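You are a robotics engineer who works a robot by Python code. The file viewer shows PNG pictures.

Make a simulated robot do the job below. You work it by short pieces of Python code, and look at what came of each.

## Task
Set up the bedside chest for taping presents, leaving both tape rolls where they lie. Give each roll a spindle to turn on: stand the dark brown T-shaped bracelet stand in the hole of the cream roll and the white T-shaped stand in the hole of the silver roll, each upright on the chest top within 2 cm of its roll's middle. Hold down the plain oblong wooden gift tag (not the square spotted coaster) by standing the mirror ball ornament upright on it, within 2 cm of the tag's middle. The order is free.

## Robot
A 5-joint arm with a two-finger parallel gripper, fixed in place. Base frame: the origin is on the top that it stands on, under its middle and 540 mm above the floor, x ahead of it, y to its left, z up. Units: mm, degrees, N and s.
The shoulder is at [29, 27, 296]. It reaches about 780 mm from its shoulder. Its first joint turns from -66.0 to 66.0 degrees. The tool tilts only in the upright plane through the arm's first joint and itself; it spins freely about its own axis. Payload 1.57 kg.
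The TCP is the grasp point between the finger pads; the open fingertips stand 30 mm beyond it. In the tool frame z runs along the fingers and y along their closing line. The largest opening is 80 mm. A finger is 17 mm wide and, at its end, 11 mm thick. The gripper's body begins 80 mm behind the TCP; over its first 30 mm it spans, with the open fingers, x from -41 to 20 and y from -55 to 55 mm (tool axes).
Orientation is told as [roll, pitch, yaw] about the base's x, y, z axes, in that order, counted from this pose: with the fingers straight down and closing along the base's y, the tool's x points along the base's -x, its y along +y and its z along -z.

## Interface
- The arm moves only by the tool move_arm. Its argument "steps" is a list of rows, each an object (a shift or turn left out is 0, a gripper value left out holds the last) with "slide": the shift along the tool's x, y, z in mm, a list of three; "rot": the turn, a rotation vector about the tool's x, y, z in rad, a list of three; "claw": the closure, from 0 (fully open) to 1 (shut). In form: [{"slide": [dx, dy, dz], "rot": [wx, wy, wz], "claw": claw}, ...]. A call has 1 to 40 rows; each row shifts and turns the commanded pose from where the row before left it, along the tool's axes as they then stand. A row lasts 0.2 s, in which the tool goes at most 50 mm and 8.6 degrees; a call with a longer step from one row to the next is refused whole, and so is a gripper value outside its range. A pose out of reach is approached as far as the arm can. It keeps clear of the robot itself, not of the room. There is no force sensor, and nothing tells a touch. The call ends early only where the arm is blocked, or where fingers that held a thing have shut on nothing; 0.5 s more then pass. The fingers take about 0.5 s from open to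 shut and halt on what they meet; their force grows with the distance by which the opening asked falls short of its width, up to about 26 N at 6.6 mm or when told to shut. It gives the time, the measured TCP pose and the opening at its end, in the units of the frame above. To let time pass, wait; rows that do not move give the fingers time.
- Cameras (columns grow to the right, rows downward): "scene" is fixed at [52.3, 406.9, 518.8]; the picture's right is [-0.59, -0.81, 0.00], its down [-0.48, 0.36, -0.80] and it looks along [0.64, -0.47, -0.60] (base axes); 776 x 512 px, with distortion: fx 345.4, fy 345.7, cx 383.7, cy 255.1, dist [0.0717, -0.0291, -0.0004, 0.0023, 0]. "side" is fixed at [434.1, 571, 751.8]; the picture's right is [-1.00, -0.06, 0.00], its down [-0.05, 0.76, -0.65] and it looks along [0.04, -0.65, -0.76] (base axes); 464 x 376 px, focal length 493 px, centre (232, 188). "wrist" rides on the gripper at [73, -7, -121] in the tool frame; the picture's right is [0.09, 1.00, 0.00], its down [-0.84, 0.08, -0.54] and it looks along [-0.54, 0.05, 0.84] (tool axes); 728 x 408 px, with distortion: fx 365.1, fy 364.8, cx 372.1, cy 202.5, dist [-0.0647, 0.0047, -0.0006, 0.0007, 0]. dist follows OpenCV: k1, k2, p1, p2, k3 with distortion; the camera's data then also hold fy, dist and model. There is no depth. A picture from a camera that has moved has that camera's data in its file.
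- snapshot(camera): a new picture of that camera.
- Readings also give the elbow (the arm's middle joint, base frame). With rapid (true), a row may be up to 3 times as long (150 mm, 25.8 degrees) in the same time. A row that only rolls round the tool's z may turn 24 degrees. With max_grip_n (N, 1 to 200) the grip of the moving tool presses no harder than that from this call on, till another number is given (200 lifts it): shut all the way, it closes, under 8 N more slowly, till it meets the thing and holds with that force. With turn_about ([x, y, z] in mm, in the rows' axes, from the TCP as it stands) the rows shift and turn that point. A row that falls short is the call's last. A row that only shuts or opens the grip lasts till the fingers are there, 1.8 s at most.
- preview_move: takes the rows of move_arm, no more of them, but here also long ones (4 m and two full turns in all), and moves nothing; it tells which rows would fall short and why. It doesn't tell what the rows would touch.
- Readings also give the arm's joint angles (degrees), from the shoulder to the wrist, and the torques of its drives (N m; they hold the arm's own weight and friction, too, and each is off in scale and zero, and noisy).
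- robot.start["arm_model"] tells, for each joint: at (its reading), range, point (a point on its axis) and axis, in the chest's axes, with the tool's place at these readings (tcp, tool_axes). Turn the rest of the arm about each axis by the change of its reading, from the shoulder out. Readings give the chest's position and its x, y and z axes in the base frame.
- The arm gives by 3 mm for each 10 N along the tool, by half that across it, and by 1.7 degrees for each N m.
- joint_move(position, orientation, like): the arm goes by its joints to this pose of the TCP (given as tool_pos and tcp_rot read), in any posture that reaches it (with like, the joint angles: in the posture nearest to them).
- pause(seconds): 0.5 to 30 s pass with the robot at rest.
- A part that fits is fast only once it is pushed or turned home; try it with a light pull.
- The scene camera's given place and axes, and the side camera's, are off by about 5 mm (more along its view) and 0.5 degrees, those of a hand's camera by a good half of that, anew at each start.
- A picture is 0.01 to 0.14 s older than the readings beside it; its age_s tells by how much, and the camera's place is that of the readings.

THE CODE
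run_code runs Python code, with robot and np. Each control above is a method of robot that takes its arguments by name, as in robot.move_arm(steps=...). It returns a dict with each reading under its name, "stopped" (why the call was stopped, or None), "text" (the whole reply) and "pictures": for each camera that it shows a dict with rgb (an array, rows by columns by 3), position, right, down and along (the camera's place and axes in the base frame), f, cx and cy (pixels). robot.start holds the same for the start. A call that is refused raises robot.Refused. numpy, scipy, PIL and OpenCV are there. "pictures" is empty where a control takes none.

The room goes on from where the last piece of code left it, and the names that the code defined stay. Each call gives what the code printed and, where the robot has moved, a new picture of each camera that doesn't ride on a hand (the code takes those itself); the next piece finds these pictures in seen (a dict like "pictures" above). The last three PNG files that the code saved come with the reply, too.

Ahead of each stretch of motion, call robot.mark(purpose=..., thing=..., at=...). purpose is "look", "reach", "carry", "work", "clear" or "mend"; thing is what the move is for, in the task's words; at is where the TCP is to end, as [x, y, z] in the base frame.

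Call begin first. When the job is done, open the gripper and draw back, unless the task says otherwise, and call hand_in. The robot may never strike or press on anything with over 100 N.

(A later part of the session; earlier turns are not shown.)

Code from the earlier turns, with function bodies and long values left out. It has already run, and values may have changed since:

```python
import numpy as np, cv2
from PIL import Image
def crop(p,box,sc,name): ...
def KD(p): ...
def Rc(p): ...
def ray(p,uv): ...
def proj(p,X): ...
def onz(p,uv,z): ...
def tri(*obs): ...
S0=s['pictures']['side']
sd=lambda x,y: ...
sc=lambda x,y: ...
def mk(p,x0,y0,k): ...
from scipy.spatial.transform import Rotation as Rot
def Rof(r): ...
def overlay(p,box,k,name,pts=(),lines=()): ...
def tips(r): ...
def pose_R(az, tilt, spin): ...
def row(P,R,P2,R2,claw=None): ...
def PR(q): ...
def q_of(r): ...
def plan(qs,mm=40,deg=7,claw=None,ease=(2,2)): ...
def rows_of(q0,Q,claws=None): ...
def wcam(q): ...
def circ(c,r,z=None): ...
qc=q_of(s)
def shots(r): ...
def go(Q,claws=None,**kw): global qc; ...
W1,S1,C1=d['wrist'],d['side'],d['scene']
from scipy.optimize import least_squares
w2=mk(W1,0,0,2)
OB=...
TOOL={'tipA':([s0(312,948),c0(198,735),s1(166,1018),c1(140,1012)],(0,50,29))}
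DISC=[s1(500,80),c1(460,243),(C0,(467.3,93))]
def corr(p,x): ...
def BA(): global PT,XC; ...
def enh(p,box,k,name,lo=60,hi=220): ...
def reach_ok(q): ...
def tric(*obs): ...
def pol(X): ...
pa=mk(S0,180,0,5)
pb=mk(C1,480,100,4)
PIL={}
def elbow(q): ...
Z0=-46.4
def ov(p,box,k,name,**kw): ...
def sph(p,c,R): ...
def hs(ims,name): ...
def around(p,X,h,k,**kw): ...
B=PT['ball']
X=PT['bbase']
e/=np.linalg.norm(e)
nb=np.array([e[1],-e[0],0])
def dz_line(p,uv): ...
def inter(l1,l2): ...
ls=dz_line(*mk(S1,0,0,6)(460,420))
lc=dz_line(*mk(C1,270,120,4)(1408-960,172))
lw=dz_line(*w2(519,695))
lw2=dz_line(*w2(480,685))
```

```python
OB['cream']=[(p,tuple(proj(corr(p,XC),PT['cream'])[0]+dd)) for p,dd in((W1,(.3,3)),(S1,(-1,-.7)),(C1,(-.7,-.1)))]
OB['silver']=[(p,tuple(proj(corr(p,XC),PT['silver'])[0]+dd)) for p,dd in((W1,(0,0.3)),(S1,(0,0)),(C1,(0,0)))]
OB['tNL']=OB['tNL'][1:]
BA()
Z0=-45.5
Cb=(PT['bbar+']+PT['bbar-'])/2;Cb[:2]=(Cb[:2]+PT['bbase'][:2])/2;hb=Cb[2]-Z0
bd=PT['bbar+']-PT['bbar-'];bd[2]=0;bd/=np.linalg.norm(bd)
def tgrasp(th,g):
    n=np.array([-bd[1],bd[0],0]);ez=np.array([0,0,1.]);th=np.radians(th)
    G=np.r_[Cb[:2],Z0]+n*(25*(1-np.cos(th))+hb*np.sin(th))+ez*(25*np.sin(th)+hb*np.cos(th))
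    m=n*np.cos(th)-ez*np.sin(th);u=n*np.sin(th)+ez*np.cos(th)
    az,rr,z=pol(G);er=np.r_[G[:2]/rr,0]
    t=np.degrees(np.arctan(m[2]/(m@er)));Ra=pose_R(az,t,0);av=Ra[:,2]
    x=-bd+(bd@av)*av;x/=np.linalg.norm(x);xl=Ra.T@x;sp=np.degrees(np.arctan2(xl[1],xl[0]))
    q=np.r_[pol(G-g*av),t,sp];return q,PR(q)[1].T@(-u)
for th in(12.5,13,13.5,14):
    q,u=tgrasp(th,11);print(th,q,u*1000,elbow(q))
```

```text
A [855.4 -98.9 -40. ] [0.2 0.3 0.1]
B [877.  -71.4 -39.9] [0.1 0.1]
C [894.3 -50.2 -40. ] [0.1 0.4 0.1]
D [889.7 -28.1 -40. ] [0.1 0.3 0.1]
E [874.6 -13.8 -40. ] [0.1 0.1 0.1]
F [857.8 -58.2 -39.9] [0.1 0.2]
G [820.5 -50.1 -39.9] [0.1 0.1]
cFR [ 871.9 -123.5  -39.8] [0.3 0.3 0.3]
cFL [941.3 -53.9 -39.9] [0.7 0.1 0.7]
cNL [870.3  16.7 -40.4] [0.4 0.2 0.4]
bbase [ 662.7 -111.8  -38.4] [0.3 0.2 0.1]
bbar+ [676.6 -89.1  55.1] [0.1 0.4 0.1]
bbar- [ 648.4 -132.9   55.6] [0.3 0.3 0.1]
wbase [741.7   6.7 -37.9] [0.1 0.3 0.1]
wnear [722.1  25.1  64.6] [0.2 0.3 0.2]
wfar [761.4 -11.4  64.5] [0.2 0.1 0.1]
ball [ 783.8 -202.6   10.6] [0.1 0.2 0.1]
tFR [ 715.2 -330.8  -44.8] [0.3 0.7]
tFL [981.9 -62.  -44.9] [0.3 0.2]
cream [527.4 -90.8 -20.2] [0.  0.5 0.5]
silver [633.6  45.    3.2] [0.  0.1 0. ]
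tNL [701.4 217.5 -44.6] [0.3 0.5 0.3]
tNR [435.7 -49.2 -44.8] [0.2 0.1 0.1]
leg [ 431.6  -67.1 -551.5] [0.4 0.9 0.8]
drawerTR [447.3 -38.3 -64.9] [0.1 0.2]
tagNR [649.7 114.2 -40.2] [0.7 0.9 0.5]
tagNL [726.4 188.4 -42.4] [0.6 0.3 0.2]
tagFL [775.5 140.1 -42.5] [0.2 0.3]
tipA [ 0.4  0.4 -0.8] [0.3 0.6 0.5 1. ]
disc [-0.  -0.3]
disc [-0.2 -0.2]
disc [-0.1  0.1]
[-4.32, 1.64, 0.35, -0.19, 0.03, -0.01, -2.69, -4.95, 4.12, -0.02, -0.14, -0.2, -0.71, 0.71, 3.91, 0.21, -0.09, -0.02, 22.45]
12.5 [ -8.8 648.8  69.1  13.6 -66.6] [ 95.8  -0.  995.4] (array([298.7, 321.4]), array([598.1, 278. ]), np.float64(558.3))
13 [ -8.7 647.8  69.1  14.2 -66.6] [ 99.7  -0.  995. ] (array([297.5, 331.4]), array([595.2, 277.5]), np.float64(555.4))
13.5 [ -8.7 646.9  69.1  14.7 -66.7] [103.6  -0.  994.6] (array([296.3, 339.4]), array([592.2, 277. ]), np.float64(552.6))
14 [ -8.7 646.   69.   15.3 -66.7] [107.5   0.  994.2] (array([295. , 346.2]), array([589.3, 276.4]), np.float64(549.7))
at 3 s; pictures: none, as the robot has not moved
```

```python
Z0=-44.8;hb=Cb[2]-Z0
qg,uT=tgrasp(13.2,11)
def back(q,dd):
    q=np.array(q,float);t=np.radians(q[3]);q[1]-=dd*np.sin(t);q[2]+=dd*np.cos(t);return q
qp=back(qg,50);print(qg,qp,elbow(qp))
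robot.mark(purpose='reach',thing='dark brown T-shaped bracelet stand',at=PR(qp)[0].tolist())
r=go(plan([qc,qp],deg=8));d=shots(r)
def standL(base,e1,e2,R=26):
    m=(np.array(e1)+e2)/2;return [circ(base,R,Z0+5),[base,m],[e1,e2]]
B=PT['ball']
def model(p): return standL(PT['bbase'],PT['bbar+'],PT['bbar-'])+standL(PT['wbase'],PT['wnear'],PT['wfar'])+[sph(p,B,32.3),circ(B,25,Z0),circ(PT['cream'],38),circ(PT['silver'],38),circ(PT['silver'],58),[PT['cFR'],PT['cFL'],PT['cNL']]]
ov(d['wrist'],(0,0,728,408),2,'w.png',lines=model(d['wrist'])+tips(r));
```

```text
[ -8.7 647.6  69.1  14.4 -66.7] [ -8.7 635.2 117.5  14.4 -66.7] (array([284.7, 383.3]), array([581.7, 325.8]), np.float64(542.6))
time_s: 5.5
tool_pos: [625.5, -96.8, 117.2]
tcp_rot: [-13.0, -5.6, 58.5]
gripper_width: 79.9
joint angles: [8.7, 64.8, 0.0, 40.9, 0.0, 60.2, -66.6]
joint torques: [-0.19, -9.72, 0.09, -3.71, 0.03, -0.31, 0.04]
elbow: [279.7, -41.8, 383.6]
joints allow a turn about the tool's z of: [230.0, -100.0]
chest position: [0.1, -0.7, 295.5]
chest axes: [[1.0, 0.0, 0.0], [0.0, 1.0, 0.0], [0.0, 0.0, 1.0]]
cmd [627.8 -96.3 117.5] [ -8.7 635.2 117.5  14.4 -66.7] meas [ -8.8 632.9 117.2  14.1 -66.7] stopped None
Traceback (most recent call last):
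  File "code17", line 13, in <module>
    ov(d['wrist'],(0,0,728,408),2,'w.png',lines=model(d['wrist'])+tips(r));
                                                ~~~~~^^^^^^^^^^^^
  File "code17", line 12, in model
    def model(p): return standL(PT['bbase'],PT['bbar+'],PT['bbar-'])+standL(PT['wbase'],PT['wnear'],PT['wfar'])+[sph(p,B,32.3),circ(B,25,Z0),circ(PT['cream'],38),circ(PT['silver'],38),circ(PT['silver'],58),[PT['cFR'],PT['cFL'],PT['cNL']]]
                                                                                                                 ~~~^^^^^^^^^^
  File "code14", line 5, in sph
    o=corr(p,XC)['position'];v=np.array(c)-o;D=np.linalg.norm(v);v/=D;e1=np.cross(v,[0,0,1]);e1/=np.linalg.norm(e1);e2=np.cross(v,e1);a=np.linspace(0,2*np.pi,49)[:,None]
      ~~~~^^^^^^
  File "code11", line 19, in corr
    i={'side':0,'scene':6,'wrist':12}[p['name']];R=Rc(p);q=dict(p)
                                      ~^^^^^^^^
KeyError: 'name'
at 6 s; pictures: scene, side, w.png
```

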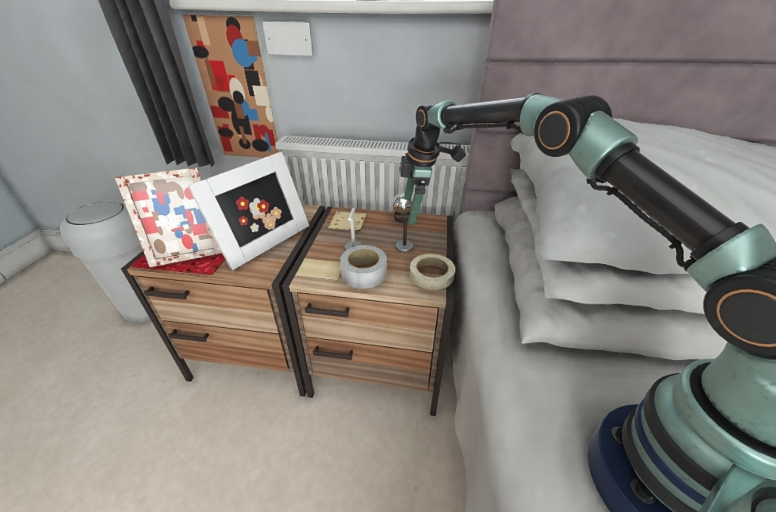

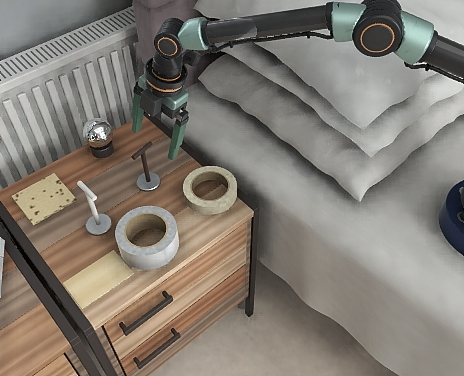

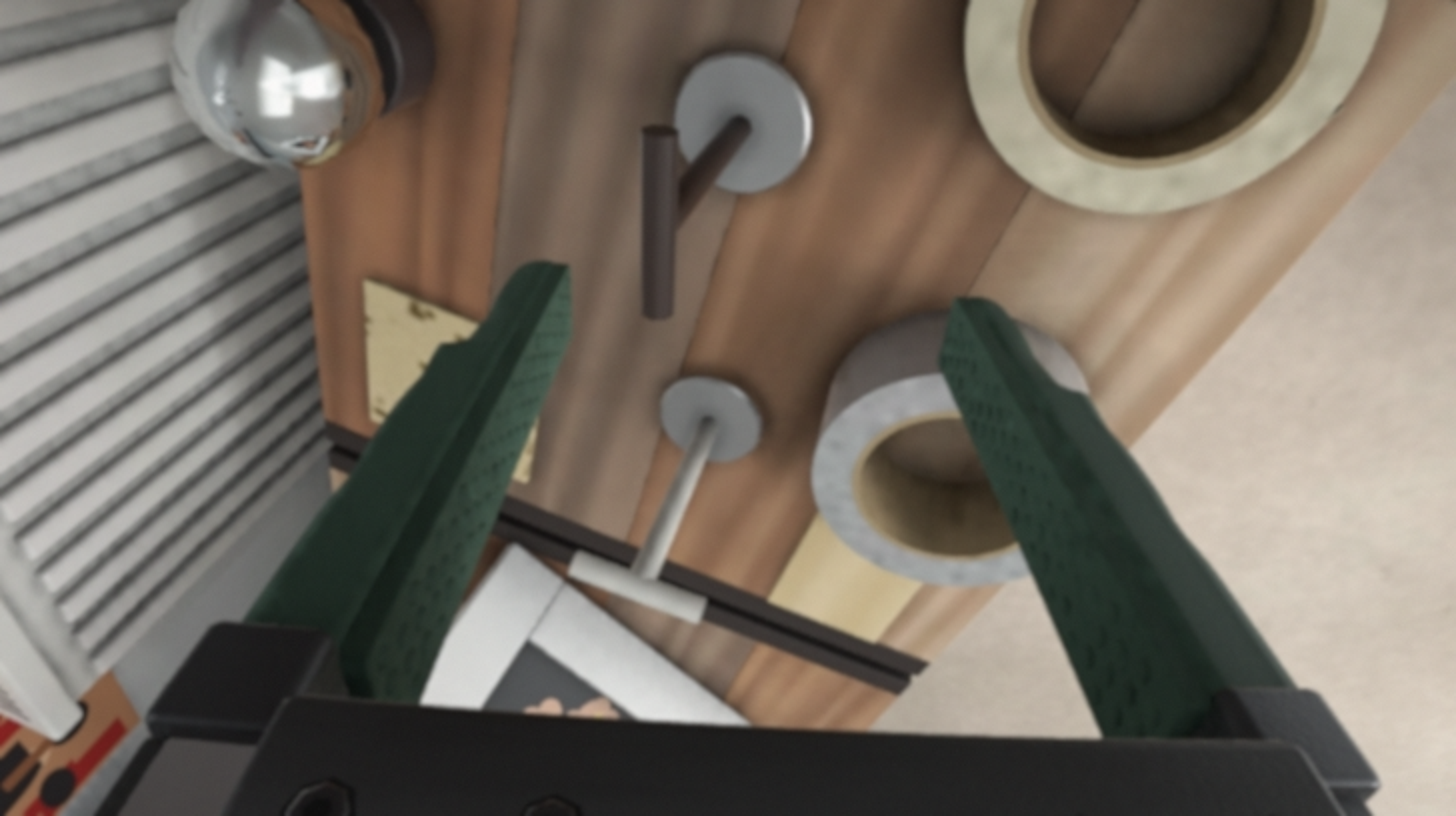

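```python
def tag(L):
    for c_ in('wrist','side','scene'): L[c_]['name']=c_; L[c_]['r']=L['r']
tag(d)
_shots=shots
def shots(r):
    d=_shots(r);tag(d);return d
W2,S2,C2=d['wrist'],d['side'],d['scene'];w=mk(W2,0,0,2)
new={'bbase':w(743,126),'bbar-':w(659,130),'bbar+':w(657,312),'wbase':w(711,421),'wnear':w(701,610),'wfar':w(575,565),'cFR':w(364,278),'cNL':w(529,483),'A':w(422,309),'tagFL':w(769,598),'tagNL':w(875,642),'tNL':w(928,664)}
for n,o in new.items(): print(n,proj(corr(W2,XC),PT[n])[0]-o[1]);OB[n].append(o)
BA();B=PT['ball']
ov(W2,(0,0,728,408),2,'w.png',lines=model(W2)+tips(r))
E=np.array(r['elbow']);az=np.radians(qc[0]);el=np.array([-np.sin(az),np.cos(az),0]);er=np.array([np.cos(az),np.sin(az),0]);aa=np.linspace(0,2*np.pi,49)[:,None]
EL=[E+sg*33*el+35*(np.cos(aa)*er+np.sin(aa)*np.array([0,0,1])) for sg in(1,-1)]
hs([ov(S2,(310,0,464,110),5,None,lines=EL),ov(C2,(490,70,660,210),5,None,lines=EL)],'a.png')
```

```text
bbase [-2.2  4.5]
bbar- [0.2 8.2]
bbar+ [-0.5  5.9]
wbase [-1.3  3. ]
wnear [0.6 3.5]
wfar [-2.   1.1]
cFR [1.1 3.8]
cNL [0.7 2.3]
A [-1.5  3.4]
tagFL [-0.7  2.6]
tagNL [-0.5  1.2]
tNL [1.  1.1]
A [ 855.8 -101.5  -41.8] [0.4 0.5 0.5 0.7]
B [878.6 -74.3 -41.7] [0.2 0.1]
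C [895.9 -53.1 -41.8] [0.1 0.4 0.2]
D [891.4 -30.9 -41.8] [0.1 0.2 0.1]
E [876.2 -16.7 -41.8] [0.  0.1 0.1]
F [859.4 -61.1 -41.7] [0.1 0.2]
G [822.1 -53.  -41.7] [0.1 0.1]
cFR [ 874.  -127.2  -41.7] [0.2 0.3 0.7 0.2]
cFL [943.1 -56.9 -41.7] [0.6 0.1 0.6]
cNL [872.5  13.6 -42.2] [0.4 0.2 0.4 0.3]
bbase [ 662.9 -114.1  -39. ] [0.4 0.3 0.2 0.2]
bbar+ [678.  -92.   53.6] [0.1 0.4 0.1 0.1]
bbar- [ 650.1 -136.2   53.8] [0.4 0.3 0.4 0.1]
wbase [742.6   4.1 -39.4] [0.1 0.4 0.3 0.3]
wnear [724.4  22.2  62.9] [0.2 0.3 0.4 0.3]
wfar [761.3 -13.1  64.3] [0.5 0.2 1.2 0.3]
ball [ 784.8 -205.4    9.2] [0.1 0.3 0.1]
tFR [ 716.1 -334.2  -46.5] [0.3 0.7]
tFL [983.1 -64.9 -46.6] [0.3 0.2]
cream [528.6 -93.5 -21.4] [0.1 0.3 0.6]
silver [635.   42.4   1.7] [0.1 0.1 0. ]
tNL [704.1 215.5 -46.3] [0.3 1.1 0.2 1.1]
tNR [436.5 -51.6 -46.4] [0.2 0.1 0.2]
leg [ 432.2  -69.8 -554.5] [0.4 0.8 0.8]
drawerTR [448.3 -40.8 -66.7] [0.2 0.2]
tagNR [651.2 111.5 -42.4] [0.7 0.7 0.4]
tagNL [728.2 186.1 -43.8] [0.4 0.4 0.4 0.3]
tagFL [777.2 137.4 -45. ] [0.2 0.4 0.2]
tipA [-0.3 -0.4 -0.7] [0.2 0.5 0.5 1.3]
disc [ 0.5 -0.2]
disc [-0.1 -0.2]
disc [-0.1  0.2]
[-5.75, 0.85, 0.88, -0.19, -0.03, -0.07, -2.93, -5.7, 5.04, 0.01, -0.24, -0.24, -3.34, 1.43, 5.85, 0.12, -0.09, -0.06, 21.69]
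at 6 s; pictures: w.png, a.png
```

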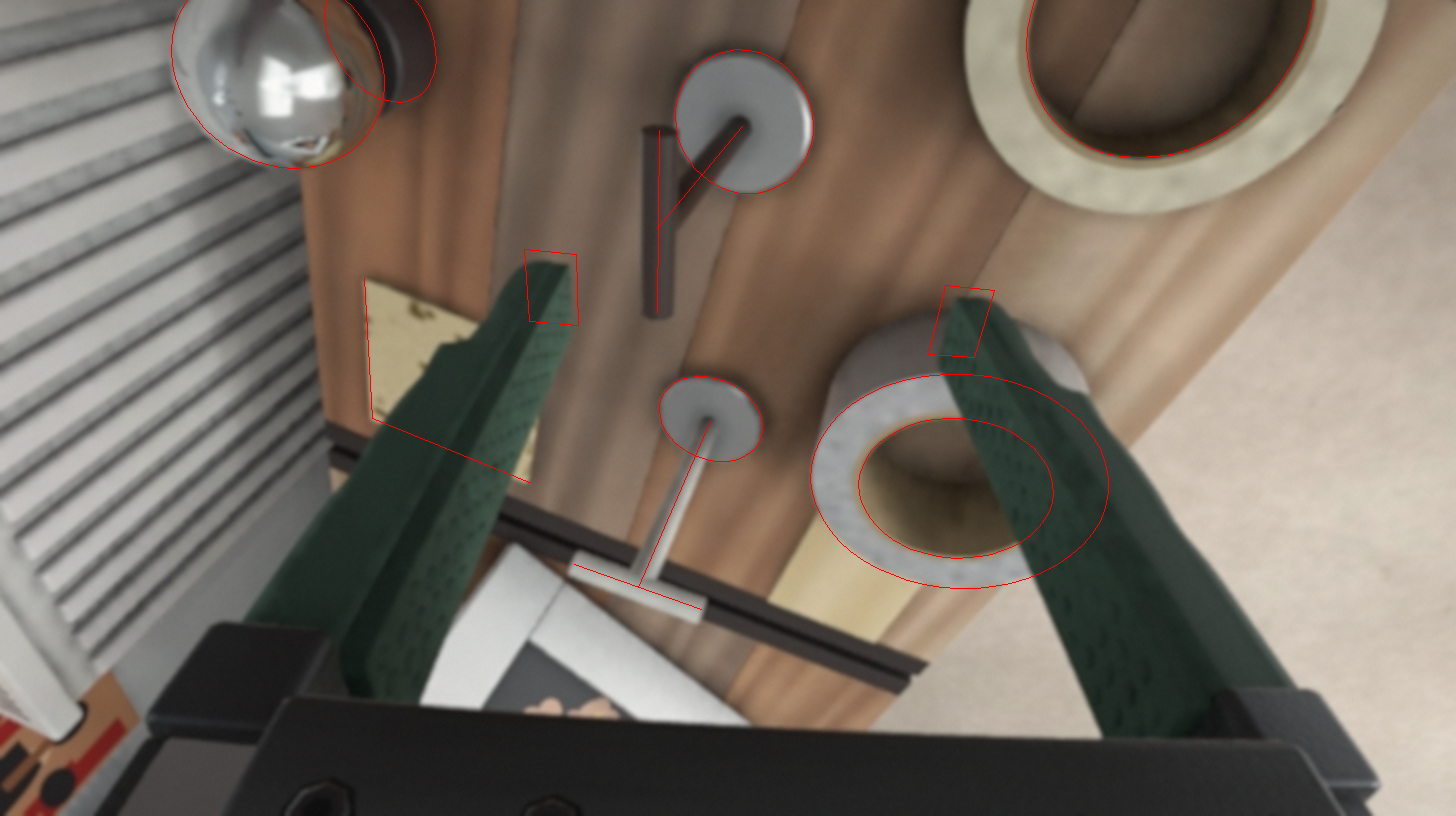

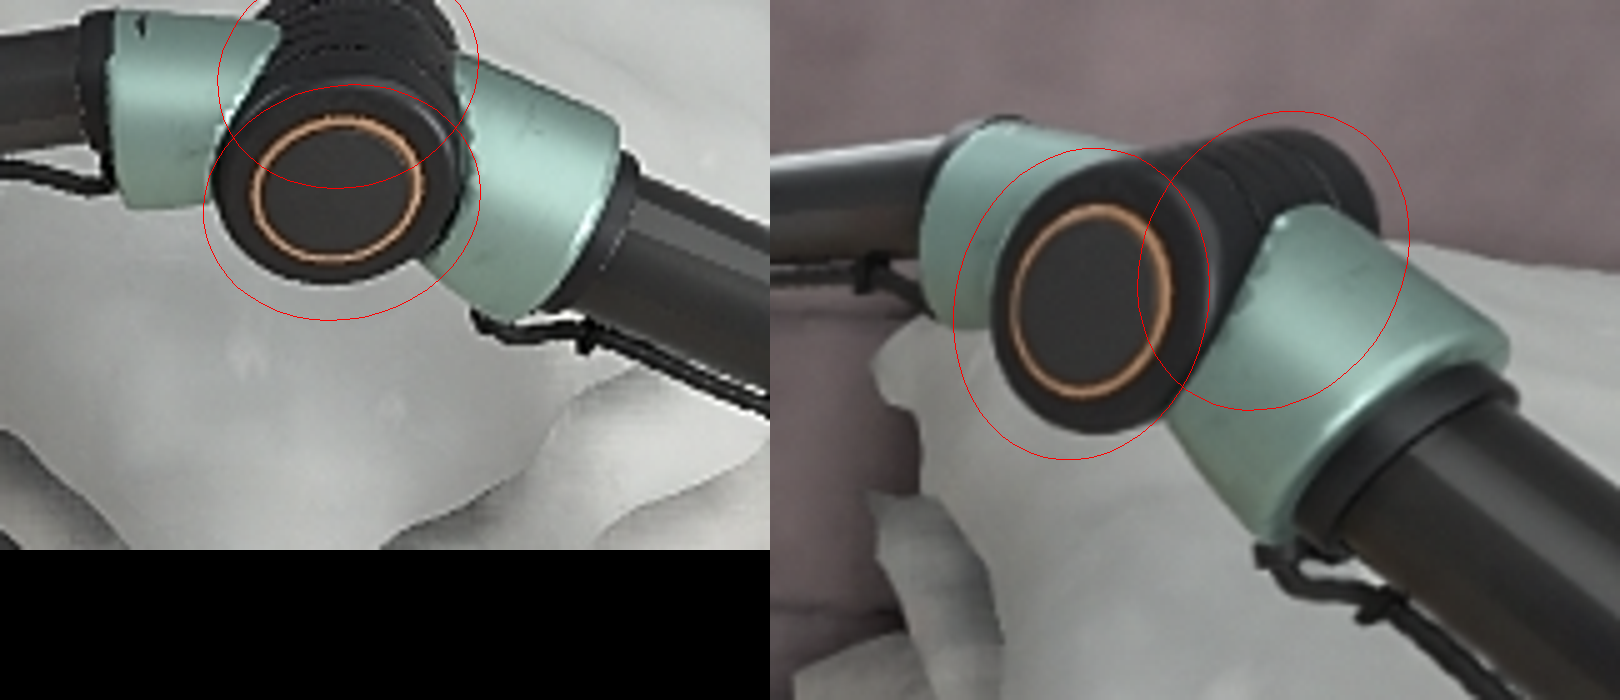

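```python
FT=[(w(570,266),(8.5,-1)),(w(570,334),(-8.5,-1)),(w(955,299),(8.5,1)),(w(939,362),(-8.5,1))]
NP={}
def corr(p,x,npz=None):
    i={'side':0,'scene':6,'wrist':12}[p['name']];R=Rc(p);q=dict(p)
    pos=p['position']+R.T@x[i:i+3];R=Rot.from_rotvec(np.radians(x[i+3:i+6])).as_matrix()@R
    n=(NP if npz is None else npz).get(id(p))
    if n is not None:
        M=Rot.from_rotvec(np.radians(n[3:])).as_matrix();T_=np.array(p['r']['tool_pos']);pos=T_+M@(pos-T_)+n[:3];R=R@M.T
    q['position']=pos;q['right'],q['down'],q['along']=R;return q
def BA(show=None):
    global XC,PT,NP
    names=list(OB);ws=list({id(p) for n in names for p,uv in OB[n] if p['name']=='wrist'})
    o=23+6*len(ws)
    x0=np.r_[XC,22,np.zeros(o-19),np.concatenate([PT[n] if n in PT else tric(*OB[n])[0] for n in names])]
    sig=np.array([4,4,9,.4,.4,.4]*2+[2,2,5,.25,.25,.25])
    def f(x,sh=False):
        npz=dict(zip(ws,x[23:o].reshape(-1,6)));cache={}
        def C(p):
            if id(p) not in cache:cache[id(p)]=corr(p,x,npz)
            return cache[id(p)]
        res=[x[:18]/sig,x[19:23]/1.5,(x[23:o].reshape(-1,6)/[.7,.7,.7,.15,.15,.15]).ravel()];P=dict(zip(names,x[o:].reshape(-1,3)))
        for n in names:
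            e=[(proj(C(p),P[n])[0]-uv) for p,uv in OB[n]];res+=[k/.4 for k in e]
            if sh and (show is None or n in show):print(n,P[n],np.linalg.norm(e,axis=1))
        ob,t=TOOL['tipA']
        res+=[(proj(C(p),np.array(p['r']['tool_pos'])+Rof(p['r'])@(np.array(t)+x[19:22]))[0]-uv)/.8 for p,uv in ob]
        for p,uv in DISC:
            az=np.radians(q_of(p['r'])[0]);res.append((proj(C(p),np.array(p['r']['tool_pos'])-215*Rof(p['r'])[:,2]+x[18]*np.array([-np.sin(az),np.cos(az),0]))[0]-uv)/.8)
        for (p,uv),(xx,sg) in FT:
            e=proj(corr(p,x,{}),np.array(p['r']['tool_pos'])+Rof(p['r'])@np.array([xx,sg*(40+x[22]),30]))[0]-uv;res.append(e/1.2)
        res.append([(P['leg'][2]+540)/8])
        for g in(['A','B','C','D','E','F','G','cFR','cFL','cNL'],['tFR','tFL','tNL','tNR']):
            z=np.array([P[n][2] for n in g]);res.append((z-z.mean())/.5)
        res.append(((P['bbar+']+P['bbar-'])/2-P['bbase'])[:2]/.5)
        return np.concatenate(res)
    so=least_squares(f,x0,loss='soft_l1',f_scale=1.5,x_scale='jac',max_nfev=40);f(so.x,True);XC=so.x[:18];NP=dict(zip(ws,so.x[23:o].reshape(-1,6)));print(np.round(so.x[:23],2).tolist(),np.round(so.x[23:o],2).reshape(-1,6).tolist());PT=dict(zip(names,so.x[o:].reshape(-1,3)))
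BA();B=PT['ball']
Z0=np.mean([PT[n][2] for n in('tFR','tFL','tNL','tNR')])
Cb=(PT['bbar+']+PT['bbar-'])/2;hb=Cb[2]-Z0
bd=PT['bbar+']-PT['bbar-'];bd[2]=0;bd/=np.linalg.norm(bd)
qg,uT=tgrasp(13.2,11);print(Z0,hb,qg,uT*1000,elbow(qg))
```

```text
A [ 856.6 -101.7  -43.7] [0.3 0.3 0.5 0.5]
B [879.3 -74.7 -43.6] [0.1 0.1]
C [896.6 -53.3 -43.7] [0.  0.3 0.2]
D [892.  -31.1 -43.8] [0.1 0.2 0.1]
E [876.8 -16.8 -43.8] [0.1 0.  0.1]
F [860.  -61.4 -43.6] [0.1 0.2]
G [822.6 -53.3 -43.7] [0.1 0.1]
cFR [ 874.9 -127.4  -43.6] [0.3 0.2 0.6 0.3]
cFL [943.9 -57.1 -43.7] [0.6 0.2 0.7]
cNL [873.   13.6 -44.1] [0.4 0.4 0.4 0.3]
bbase [ 663.8 -114.9  -41.9] [0.4 0.1 0.1 0.3]
bbar+ [678.2 -92.7  51.7] [0.1 0.5 0.3 0.1]
bbar- [ 650.5 -137.    51.8] [0.4 0.3 0.5 0.2]
wbase [742.9   3.8 -41.6] [0.1 0.4 0.3 0.3]
wnear [724.4  21.9  60.9] [0.2 0.3 0.4 0.2]
wfar [761.5 -13.3  62.5] [0.5 0.1 1.2 0.3]
ball [ 785.6 -206.3    7.2] [0.1 0.3 0.1]
tFR [ 717.1 -335.9  -48.9] [0.3 0.6]
tFL [984.8 -65.2 -49. ] [0.3 0.1]
cream [528.3 -94.2 -23.4] [0.  0.4 0.5]
silver [634.9  42.1  -0.3] [0.  0.1 0.1]
tNL [704.  215.6 -48.7] [0.3 1.1 0.2 0.8]
tNR [436.1 -53.1 -48.9] [0.3 0.2 0.3]
leg [ 432.8  -73.3 -562.7] [0.1 0.9 0.7]
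drawerTR [449.4 -43.8 -71.6] [0.  0.1]
tagNR [651.4 110.5 -45.2] [0.4 0.5 0.3]
tagNL [728.  186.2 -46.1] [0.5 0.4 0.2 0.1]
tagFL [777.3 137.5 -47.3] [0.2 0.4 0.2]
[-4.11, 1.71, 1.0, -0.2, 0.06, -0.0, -3.0, -5.2, 4.0, 0.06, -0.26, -0.12, -3.48, -0.86, 6.58, 0.15, -0.05, 0.02, 22.16, 0.47, -0.16, -0.26, 1.63] [[0.13, -0.41, 0.56, 0.07, -0.05, 0.02], [0.04, -0.1, -0.25, 0.01, -0.03, -0.1], [0.03, 0.65, 0.0, -0.05, -0.04, 0.16]]
-48.87976289855285 100.66609481603226 [ -9.  649.7  65.5  14.3 -67.7] [ 96.3  -0.  995.4] (array([298.4, 324.6]), array([596.6, 273.8]), np.float64(557.0))
at 6 s; pictures: none, as the robot has not moved
```

```python
qg,uT=tgrasp(13.5,11);qg[2]+=1
robot.mark(purpose='reach',thing='dark brown T-shaped bracelet stand',at=PR(qg)[0].tolist())
Q=plan([qc,qg],mm=25,ease=(1,2));n=len(Q)
Q=np.vstack([Q,[qg]]);r=go(Q,[0]*n+[1]);d=shots(r)
def heldL(r,G,u,h=100.7):
    R=Rof(r);P=np.array(r['tool_pos']);G=np.array(G,float);u=np.array(u)/np.linalg.norm(u);y=np.array([0,1.,0]);x=np.cross(y,u);x/=np.linalg.norm(x);y=np.cross(u,x);aa=np.linspace(0,2*np.pi,49)[:,None]
    L=[np.array([G-26*x,G+26*x]),np.array([G,G+(h-6)*u]),G+(h-5)*u+26*(np.cos(aa)*x+np.sin(aa)*y),G+h*u+26*(np.cos(aa)*x+np.sin(aa)*y)]
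    return [P+l@R.T for l in L]
HL=heldL(r,(0,0,12),uT)
ov(d['wrist'],(0,0,728,408),2,'w.png',lines=model(d['wrist'])[3:]+HL)
hs([around(d['side'],Cb-[0,0,40],50,7,lines=HL),around(d['scene'],Cb-[0,0,40],35,10,lines=HL)],'a.png')
```

```text
time_s: 7.6
tool_pos: [640.0, -102.5, 67.3]
tcp_rot: [-13.5, -5.7, 59.0]
gripper_width: 0.0
joint angles: [9.1, 76.4, 0.0, 29.3, 0.0, 59.5, -67.4]
joint torques: [-0.08, -9.51, 0.1, -4.0, -0.01, -0.25, 0.03]
elbow: [291.1, -46.7, 334.4]
joints allow a turn about the tool's z of: [240.0, -100.0]
chest position: [0.1, -0.7, 295.5]
chest axes: [[1.0, 0.0, 0.0], [0.0, 1.0, 0.0], [0.0, 0.0, 1.0]]
cmd [ 641.1 -101.6   66.5] [ -9.  649.1  66.5  14.6 -67.7] meas [ -9.1 648.2  67.3  14.6 -67.4] stopped None
at 8 s; pictures: scene, side, w.png, a.png
```

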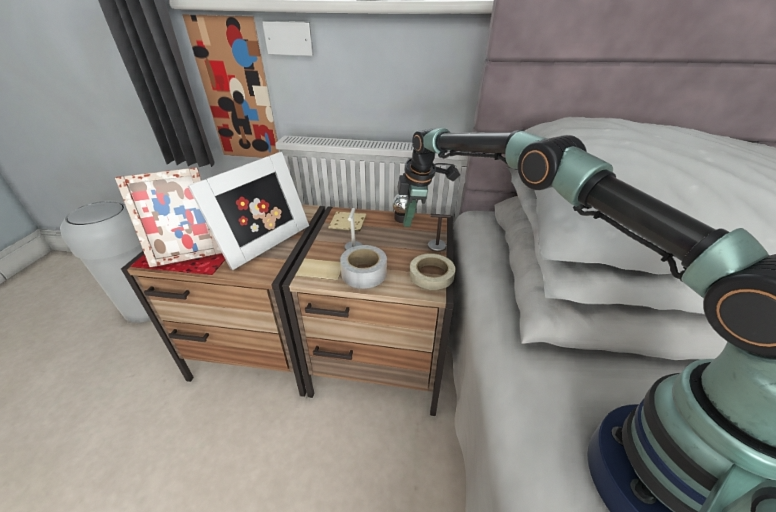

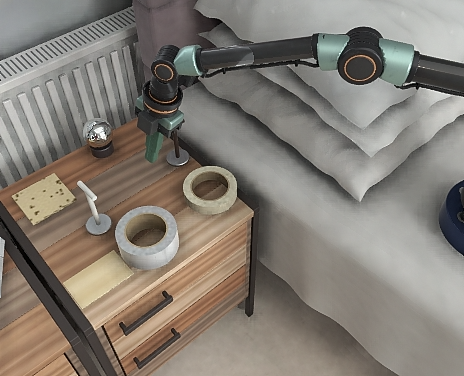

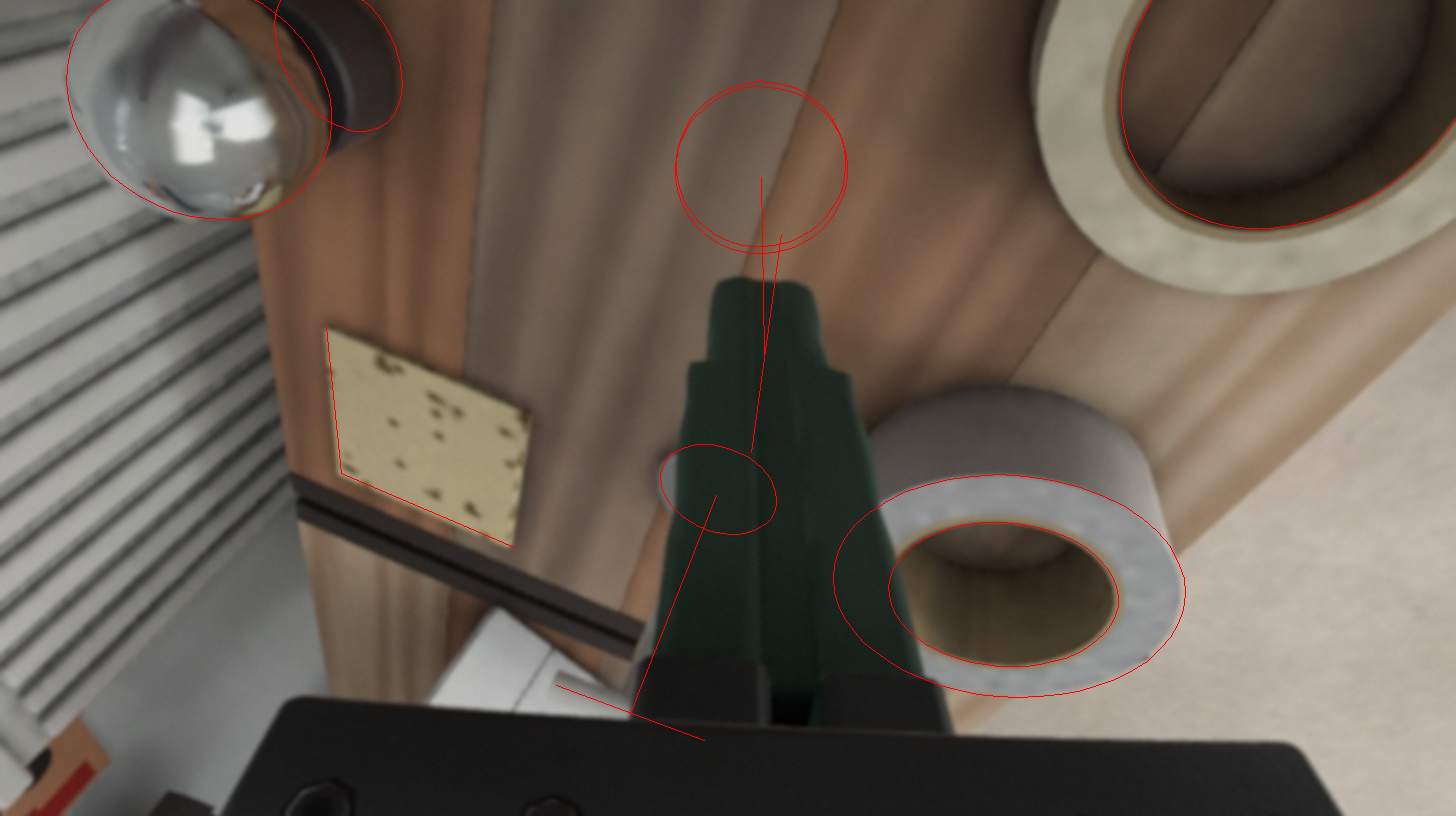

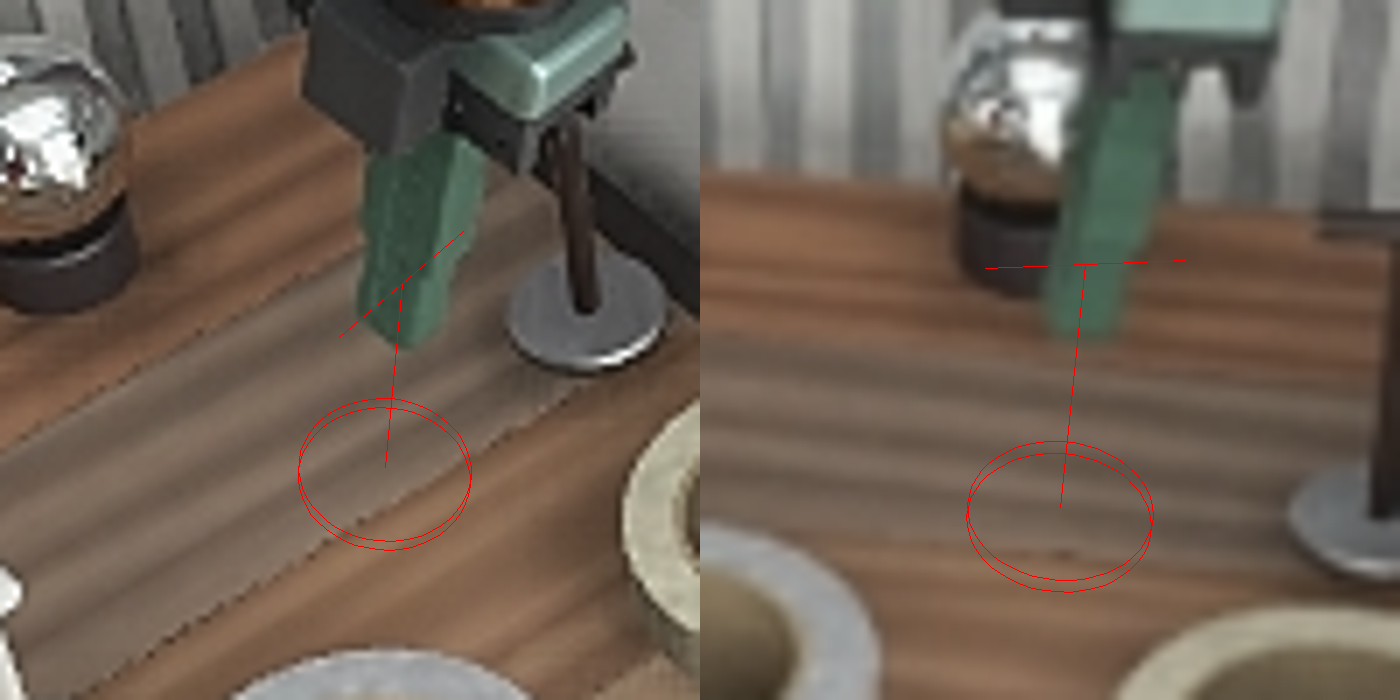

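```python
d3=d;d=shots(r);W3,S3,C3=d['wrist'],d['side'],d['scene']
hs([ov(S3,(150,105,210,180),10,None),ov(C3,(410,200,470,262),12,None)],'a.png')
def diffim(p,q,box,k):
    x=np.clip(np.abs(p['rgb'].astype(int)-q['rgb'])*3,0,255).astype('uint8');im=Image.fromarray(x).crop(box);return im.resize((im.width*k,im.height*k))
hs([diffim(S3,S1,(0,100,270,330),3),diffim(C3,C1,(260,160,480,330),4)],'b.png')
hs([diffim(S3,d3['side'],(0,100,270,330),3),diffim(C3,d3['scene'],(260,160,480,330),4)],'c.png')
```

```text
at 8 s; pictures: a.png, b.png, c.png
```

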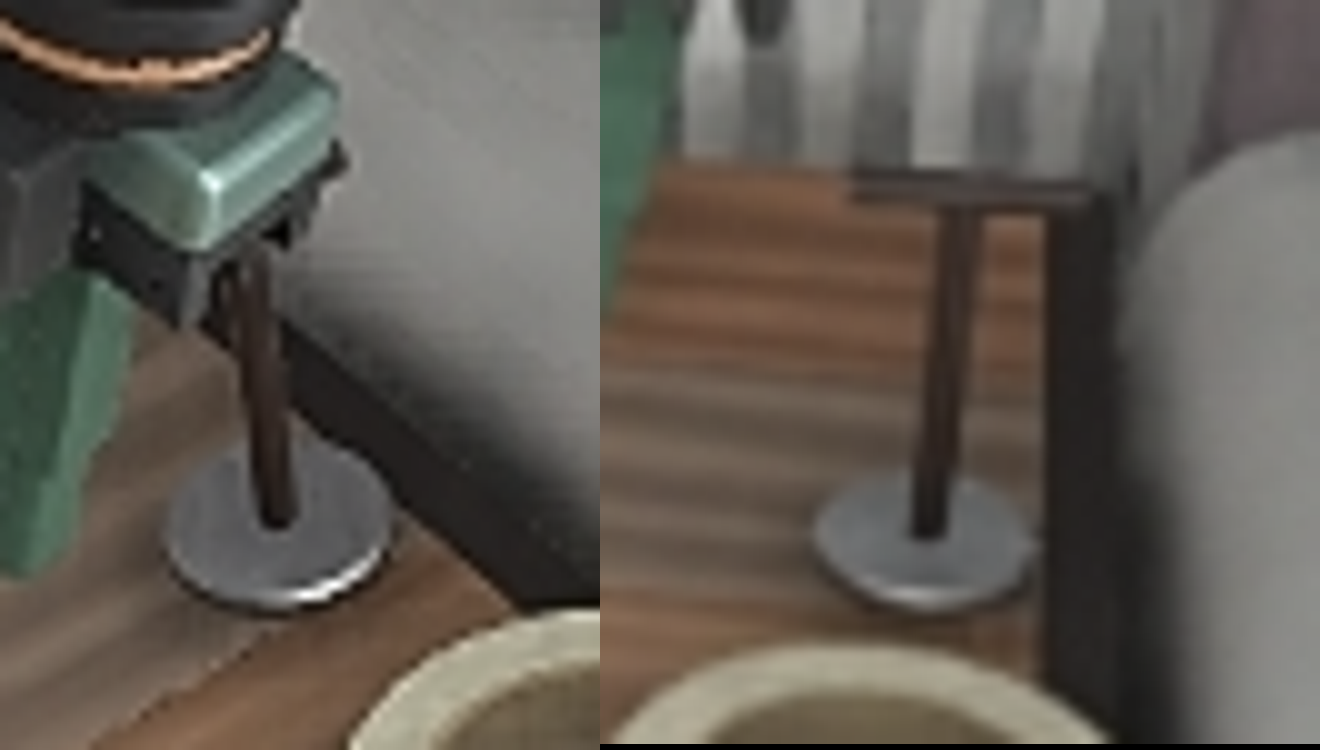

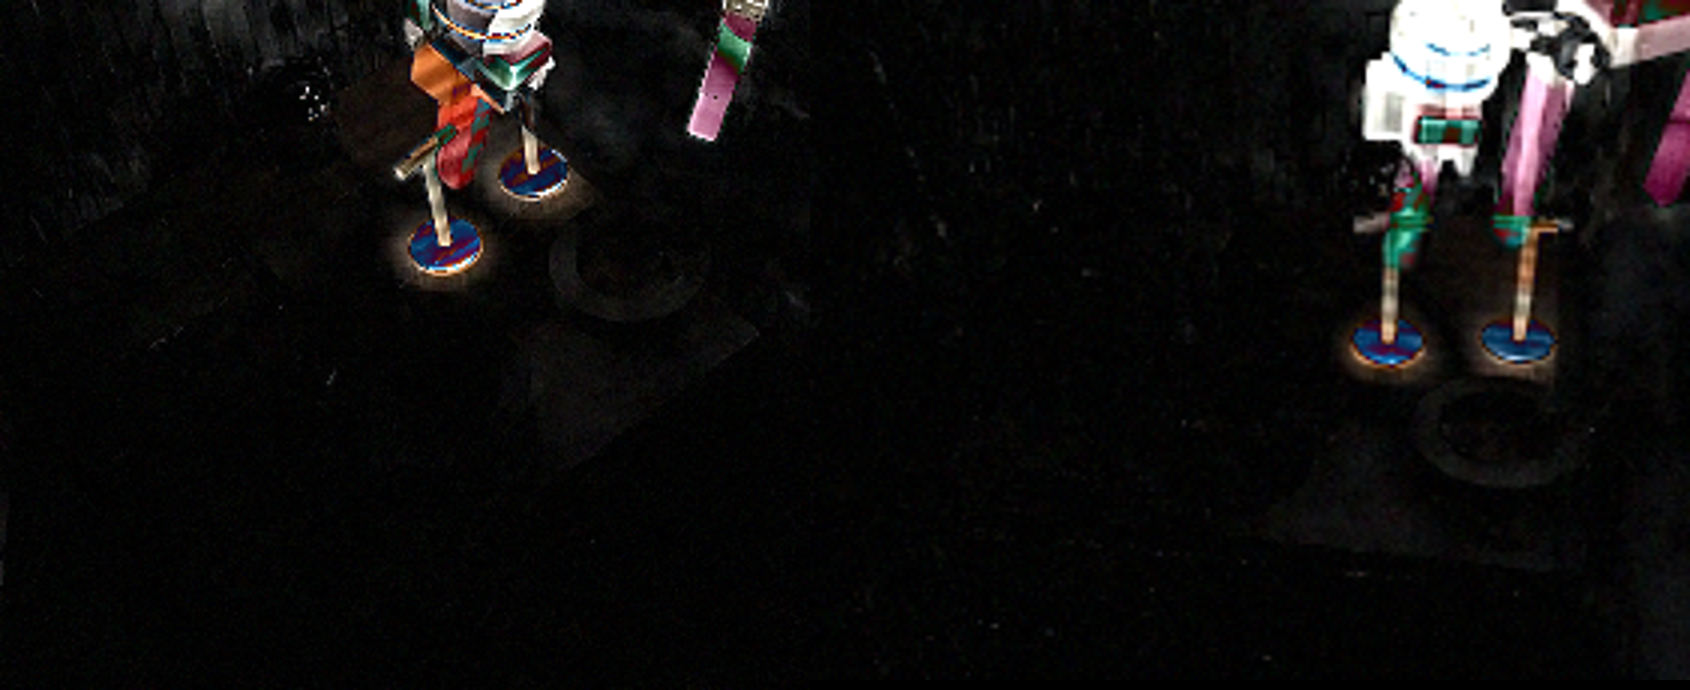

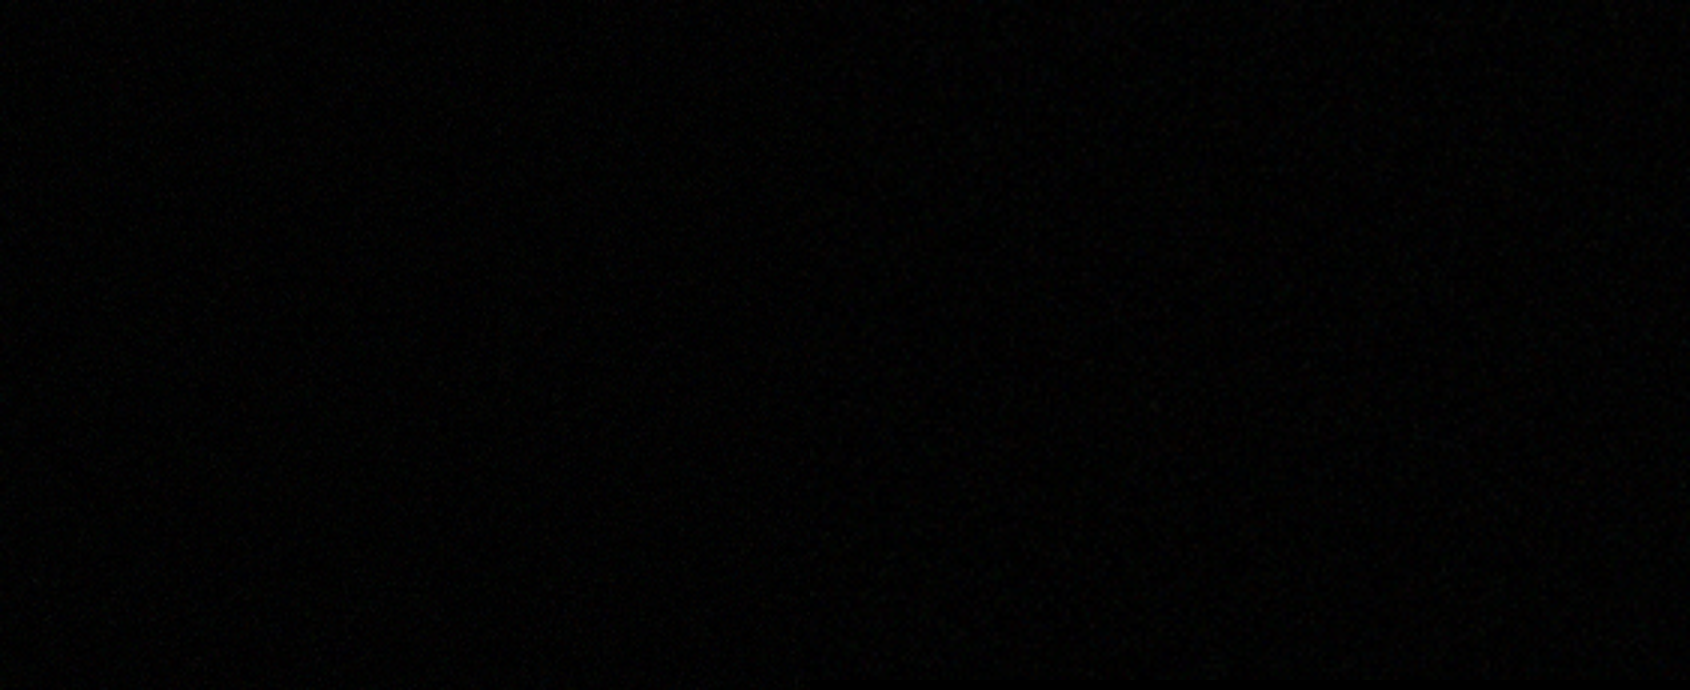

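```python
s3=mk(S3,150,105,10);c3=mk(C3,410,200,12)
nb_,e_=tric(s3(277,520),c3(928-600,531));print(nb_,e_,pol(nb_))
zb=Z0+hb
e1=onz(corr(C3,XC),c3(852-600,187)[1],zb);e2=onz(corr(C3,XC),c3(1088-600,191)[1],zb);print(e1,e2,(e1+e2)/2,np.degrees(np.arctan2(*(e1-e2)[1::-1])))
e1s=onz(corr(S3,XC),s3(225,275)[1],zb);print(e1s)
Cb0=Cb.copy();bd0=bd.copy()
Cb=np.r_[nb_[:2],zb];bd=e1-e2;bd/=np.linalg.norm(bd)
for th in(5,6,7,8,9):
    q,u=tgrasp(th,11);print(th,q,u*1000,elbow(q))
```

```text
[ 611.3 -190.6  -41.5] [0.0, 0.0] [-17.3 640.3 -41.5]
[ 626.1 -169.7   51.8] [ 593.8 -209.9   51.8] [ 610.  -189.8   51.8] 51.28658818989029
[ 611.3 -170.1   51.8]
5 [-17.  631.   64.5   5.4 -68.4] [ 34.6   0.  999.4] (array([299.9, 287.8]), array([610.9, 278.6]), np.float64(571.1))
6 [-17.  629.2  64.8   6.5 -68.4] [ 41.7   0.  999.1] (array([299.9, 287.6]), array([605. , 278.4]), np.float64(565.3))
7 [-16.9 627.3  65.    7.5 -68.4] [ 48.7   0.  998.8] (array([299.1, 316.9]), array([599.1, 278.1]), np.float64(559.4))
8 [-16.8 625.4  65.2   8.6 -68.4] [ 55.8   0.  998.4] (array([296.6, 337.2]), array([593.2, 277.7]), np.float64(553.5))
9 [-16.8 623.6  65.3   9.7 -68.4] [ 62.9   0.  998. ] (array([294., 351.]), array([587.4, 277.2]), np.float64(547.7))
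at 8 s; pictures: none, as the robot has not moved
```

```python
Cb=np.array([610.7,-190.2,zb])
qg,uT=tgrasp(9.5,11);qg[2]+=.5
qa=back(qc,30);qa[0]-=1.5;qa[3]-=.5
qb=back(qg,32);qb[0]+=1.0
qm=(qa+qb)/2;qm[2]+=12
Q=plan([qc,qa,qm,qb,qg],mm=22,ease=(1,2));print(len(Q),[elbow(q)[0][1].round() for q in Q])
robot.mark(purpose='mend',thing='dark brown T-shaped bracelet stand',at=PR(qg)[0].tolist())
r=go(Q,[0.1]*len(Q));d=shots(r)
SL=standL(np.r_[Cb[:2],Z0+7],Cb+26*bd,Cb-26*bd)
ov(d['wrist'],(0,0,728,408),2,'w.png',lines=model(d['wrist'])[3:]+SL+tips(r));
```

```text
8 [np.float64(340.0), np.float64(358.0), np.float64(371.0), np.float64(379.0), np.float64(384.0), np.float64(377.0), np.float64(366.0), np.float64(358.0)]
time_s: 9.6
tool_pos: [594.7, -179.8, 64.3]
tcp_rot: [-9.4, -3.7, 52.0]
gripper_width: 71.9
joint angles: [16.8, 71.0, 0.0, 39.1, 0.0, 59.9, -68.5]
joint torques: [-0.14, -9.57, 0.12, -3.6, 0.04, -0.26, 0.07]
elbow: [278.8, -85.4, 357.5]
joints allow a turn about the tool's z of: [240.0, -100.0]
chest position: [0.1, -0.7, 295.5]
chest axes: [[1.0, 0.0, 0.0], [0.0, 1.0, 0.0], [0.0, 0.0, 1.0]]
cmd [ 595.6 -179.    65.9] [-16.7 621.9  65.9  10.2 -68.3] meas [-16.8 621.3  64.3  10.1 -68.5] stopped None
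at 10 s; pictures: scene, side, w.png
```

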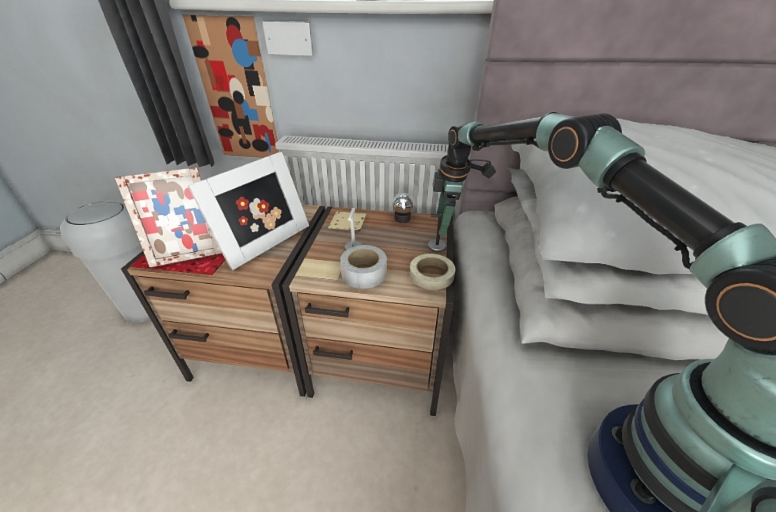

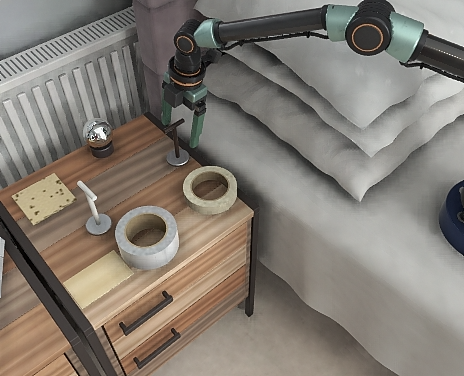

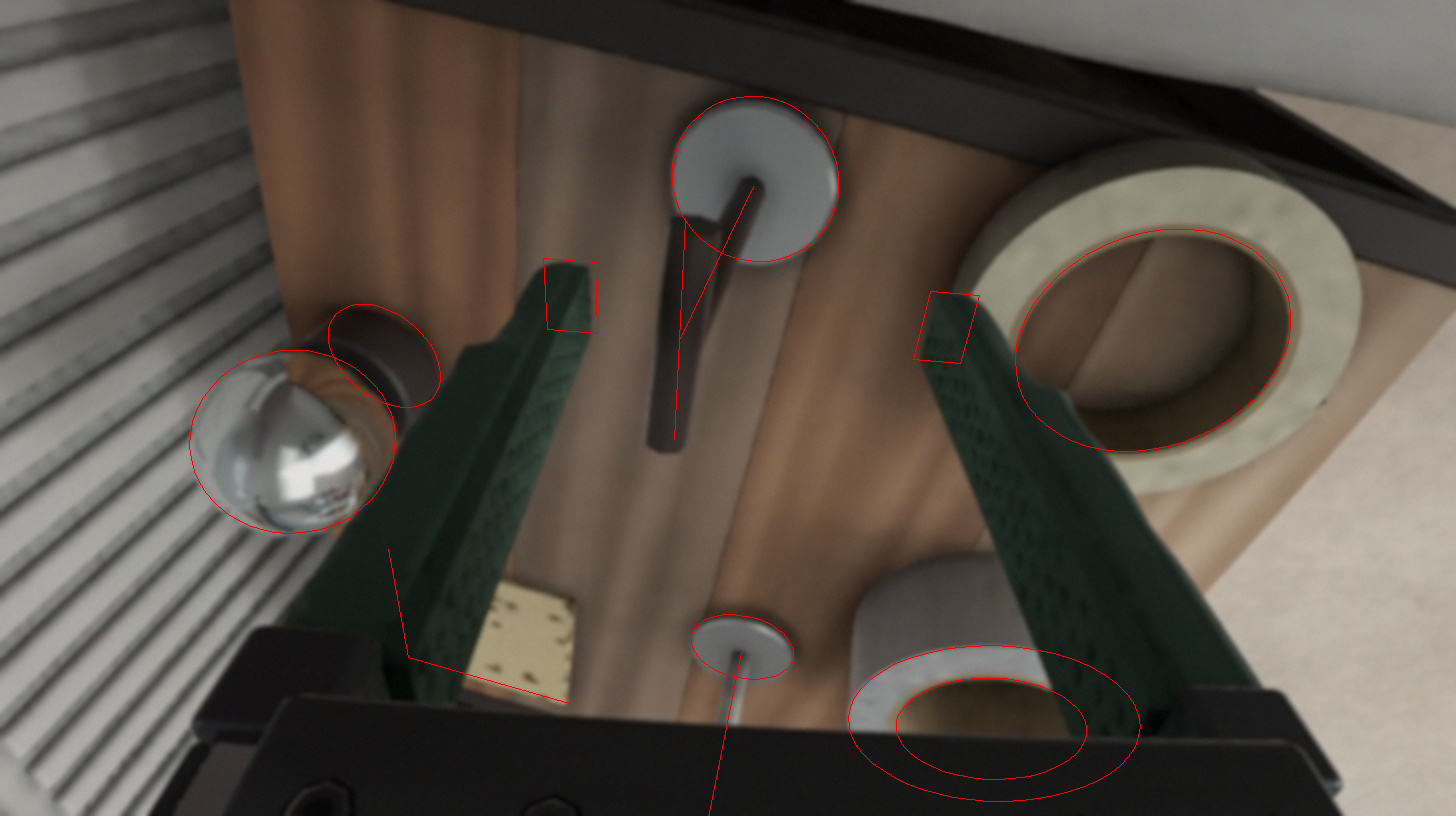

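```python
W4=d['wrist'];w4=mk(W4,0,0,2)
e1=onz(corr(W4,XC),w4(666,438)[1],zb);e2=onz(corr(W4,XC),w4(694,222)[1],zb);print(e1,e2,np.degrees(np.arctan2(*(e1-e2)[1::-1])))
Cb=(e1+e2)/2;bd=(e1-e2)/np.linalg.norm(e1-e2)
qg2,uT=tgrasp(9.5,11);print(qg2,uT*1000)
qg=qc.copy();qg[4]=qg2[4]
Q=[qc+(qg-qc)*f for f in(.25,.5,.7,.85,1,1)]
robot.mark(purpose='reach',thing='dark brown T-shaped bracelet stand',at=PR(qg)[0].tolist())
r=go(Q,[.3,.45,.58,.7,.82,1]);d=shots(r)
HL=heldL(r,(0,0,10),uT)
ov(d['wrist'],(0,0,728,408),2,'w.png',lines=model(d['wrist'])[3:]+HL)
hs([around(d['side'],Cb-[0,0,40],50,7,lines=HL),around(d['scene'],Cb-[0,0,40],35,10,lines=HL)],'a.png')
```

```text
[ 628.6 -171.2   51.8] [ 593.4 -209.3   51.8] 47.31871867091208
[-16.6 622.7  65.3  10.6 -64.3] [ 80.4  -0.  996.8]
time_s: 11.2
tool_pos: [596.1, -180.5, 64.6]
tcp_rot: [-9.4, -4.5, 47.9]
gripper_width: 9.1
joint angles: [16.8, 70.6, 0.0, 39.6, 0.0, 59.4, -64.3]
joint torques: [-0.15, -7.96, 0.17, -2.97, 0.03, -0.09, 0.0]
elbow: [280.2, -83.6, 358.4]
joints allow a turn about the tool's z of: [230.0, -100.0]
chest position: [0.1, -0.7, 295.5]
chest axes: [[1.0, 0.0, 0.0], [0.0, 1.0, 0.0], [0.0, 0.0, 1.0]]
cmd [ 595.6 -179.    65.9] [-16.7 621.9  65.9  10.2 -64.3] meas [-16.8 622.8  64.6  10.4 -64.4] stopped None
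at 11 s; pictures: scene, side, w.png, a.png
```

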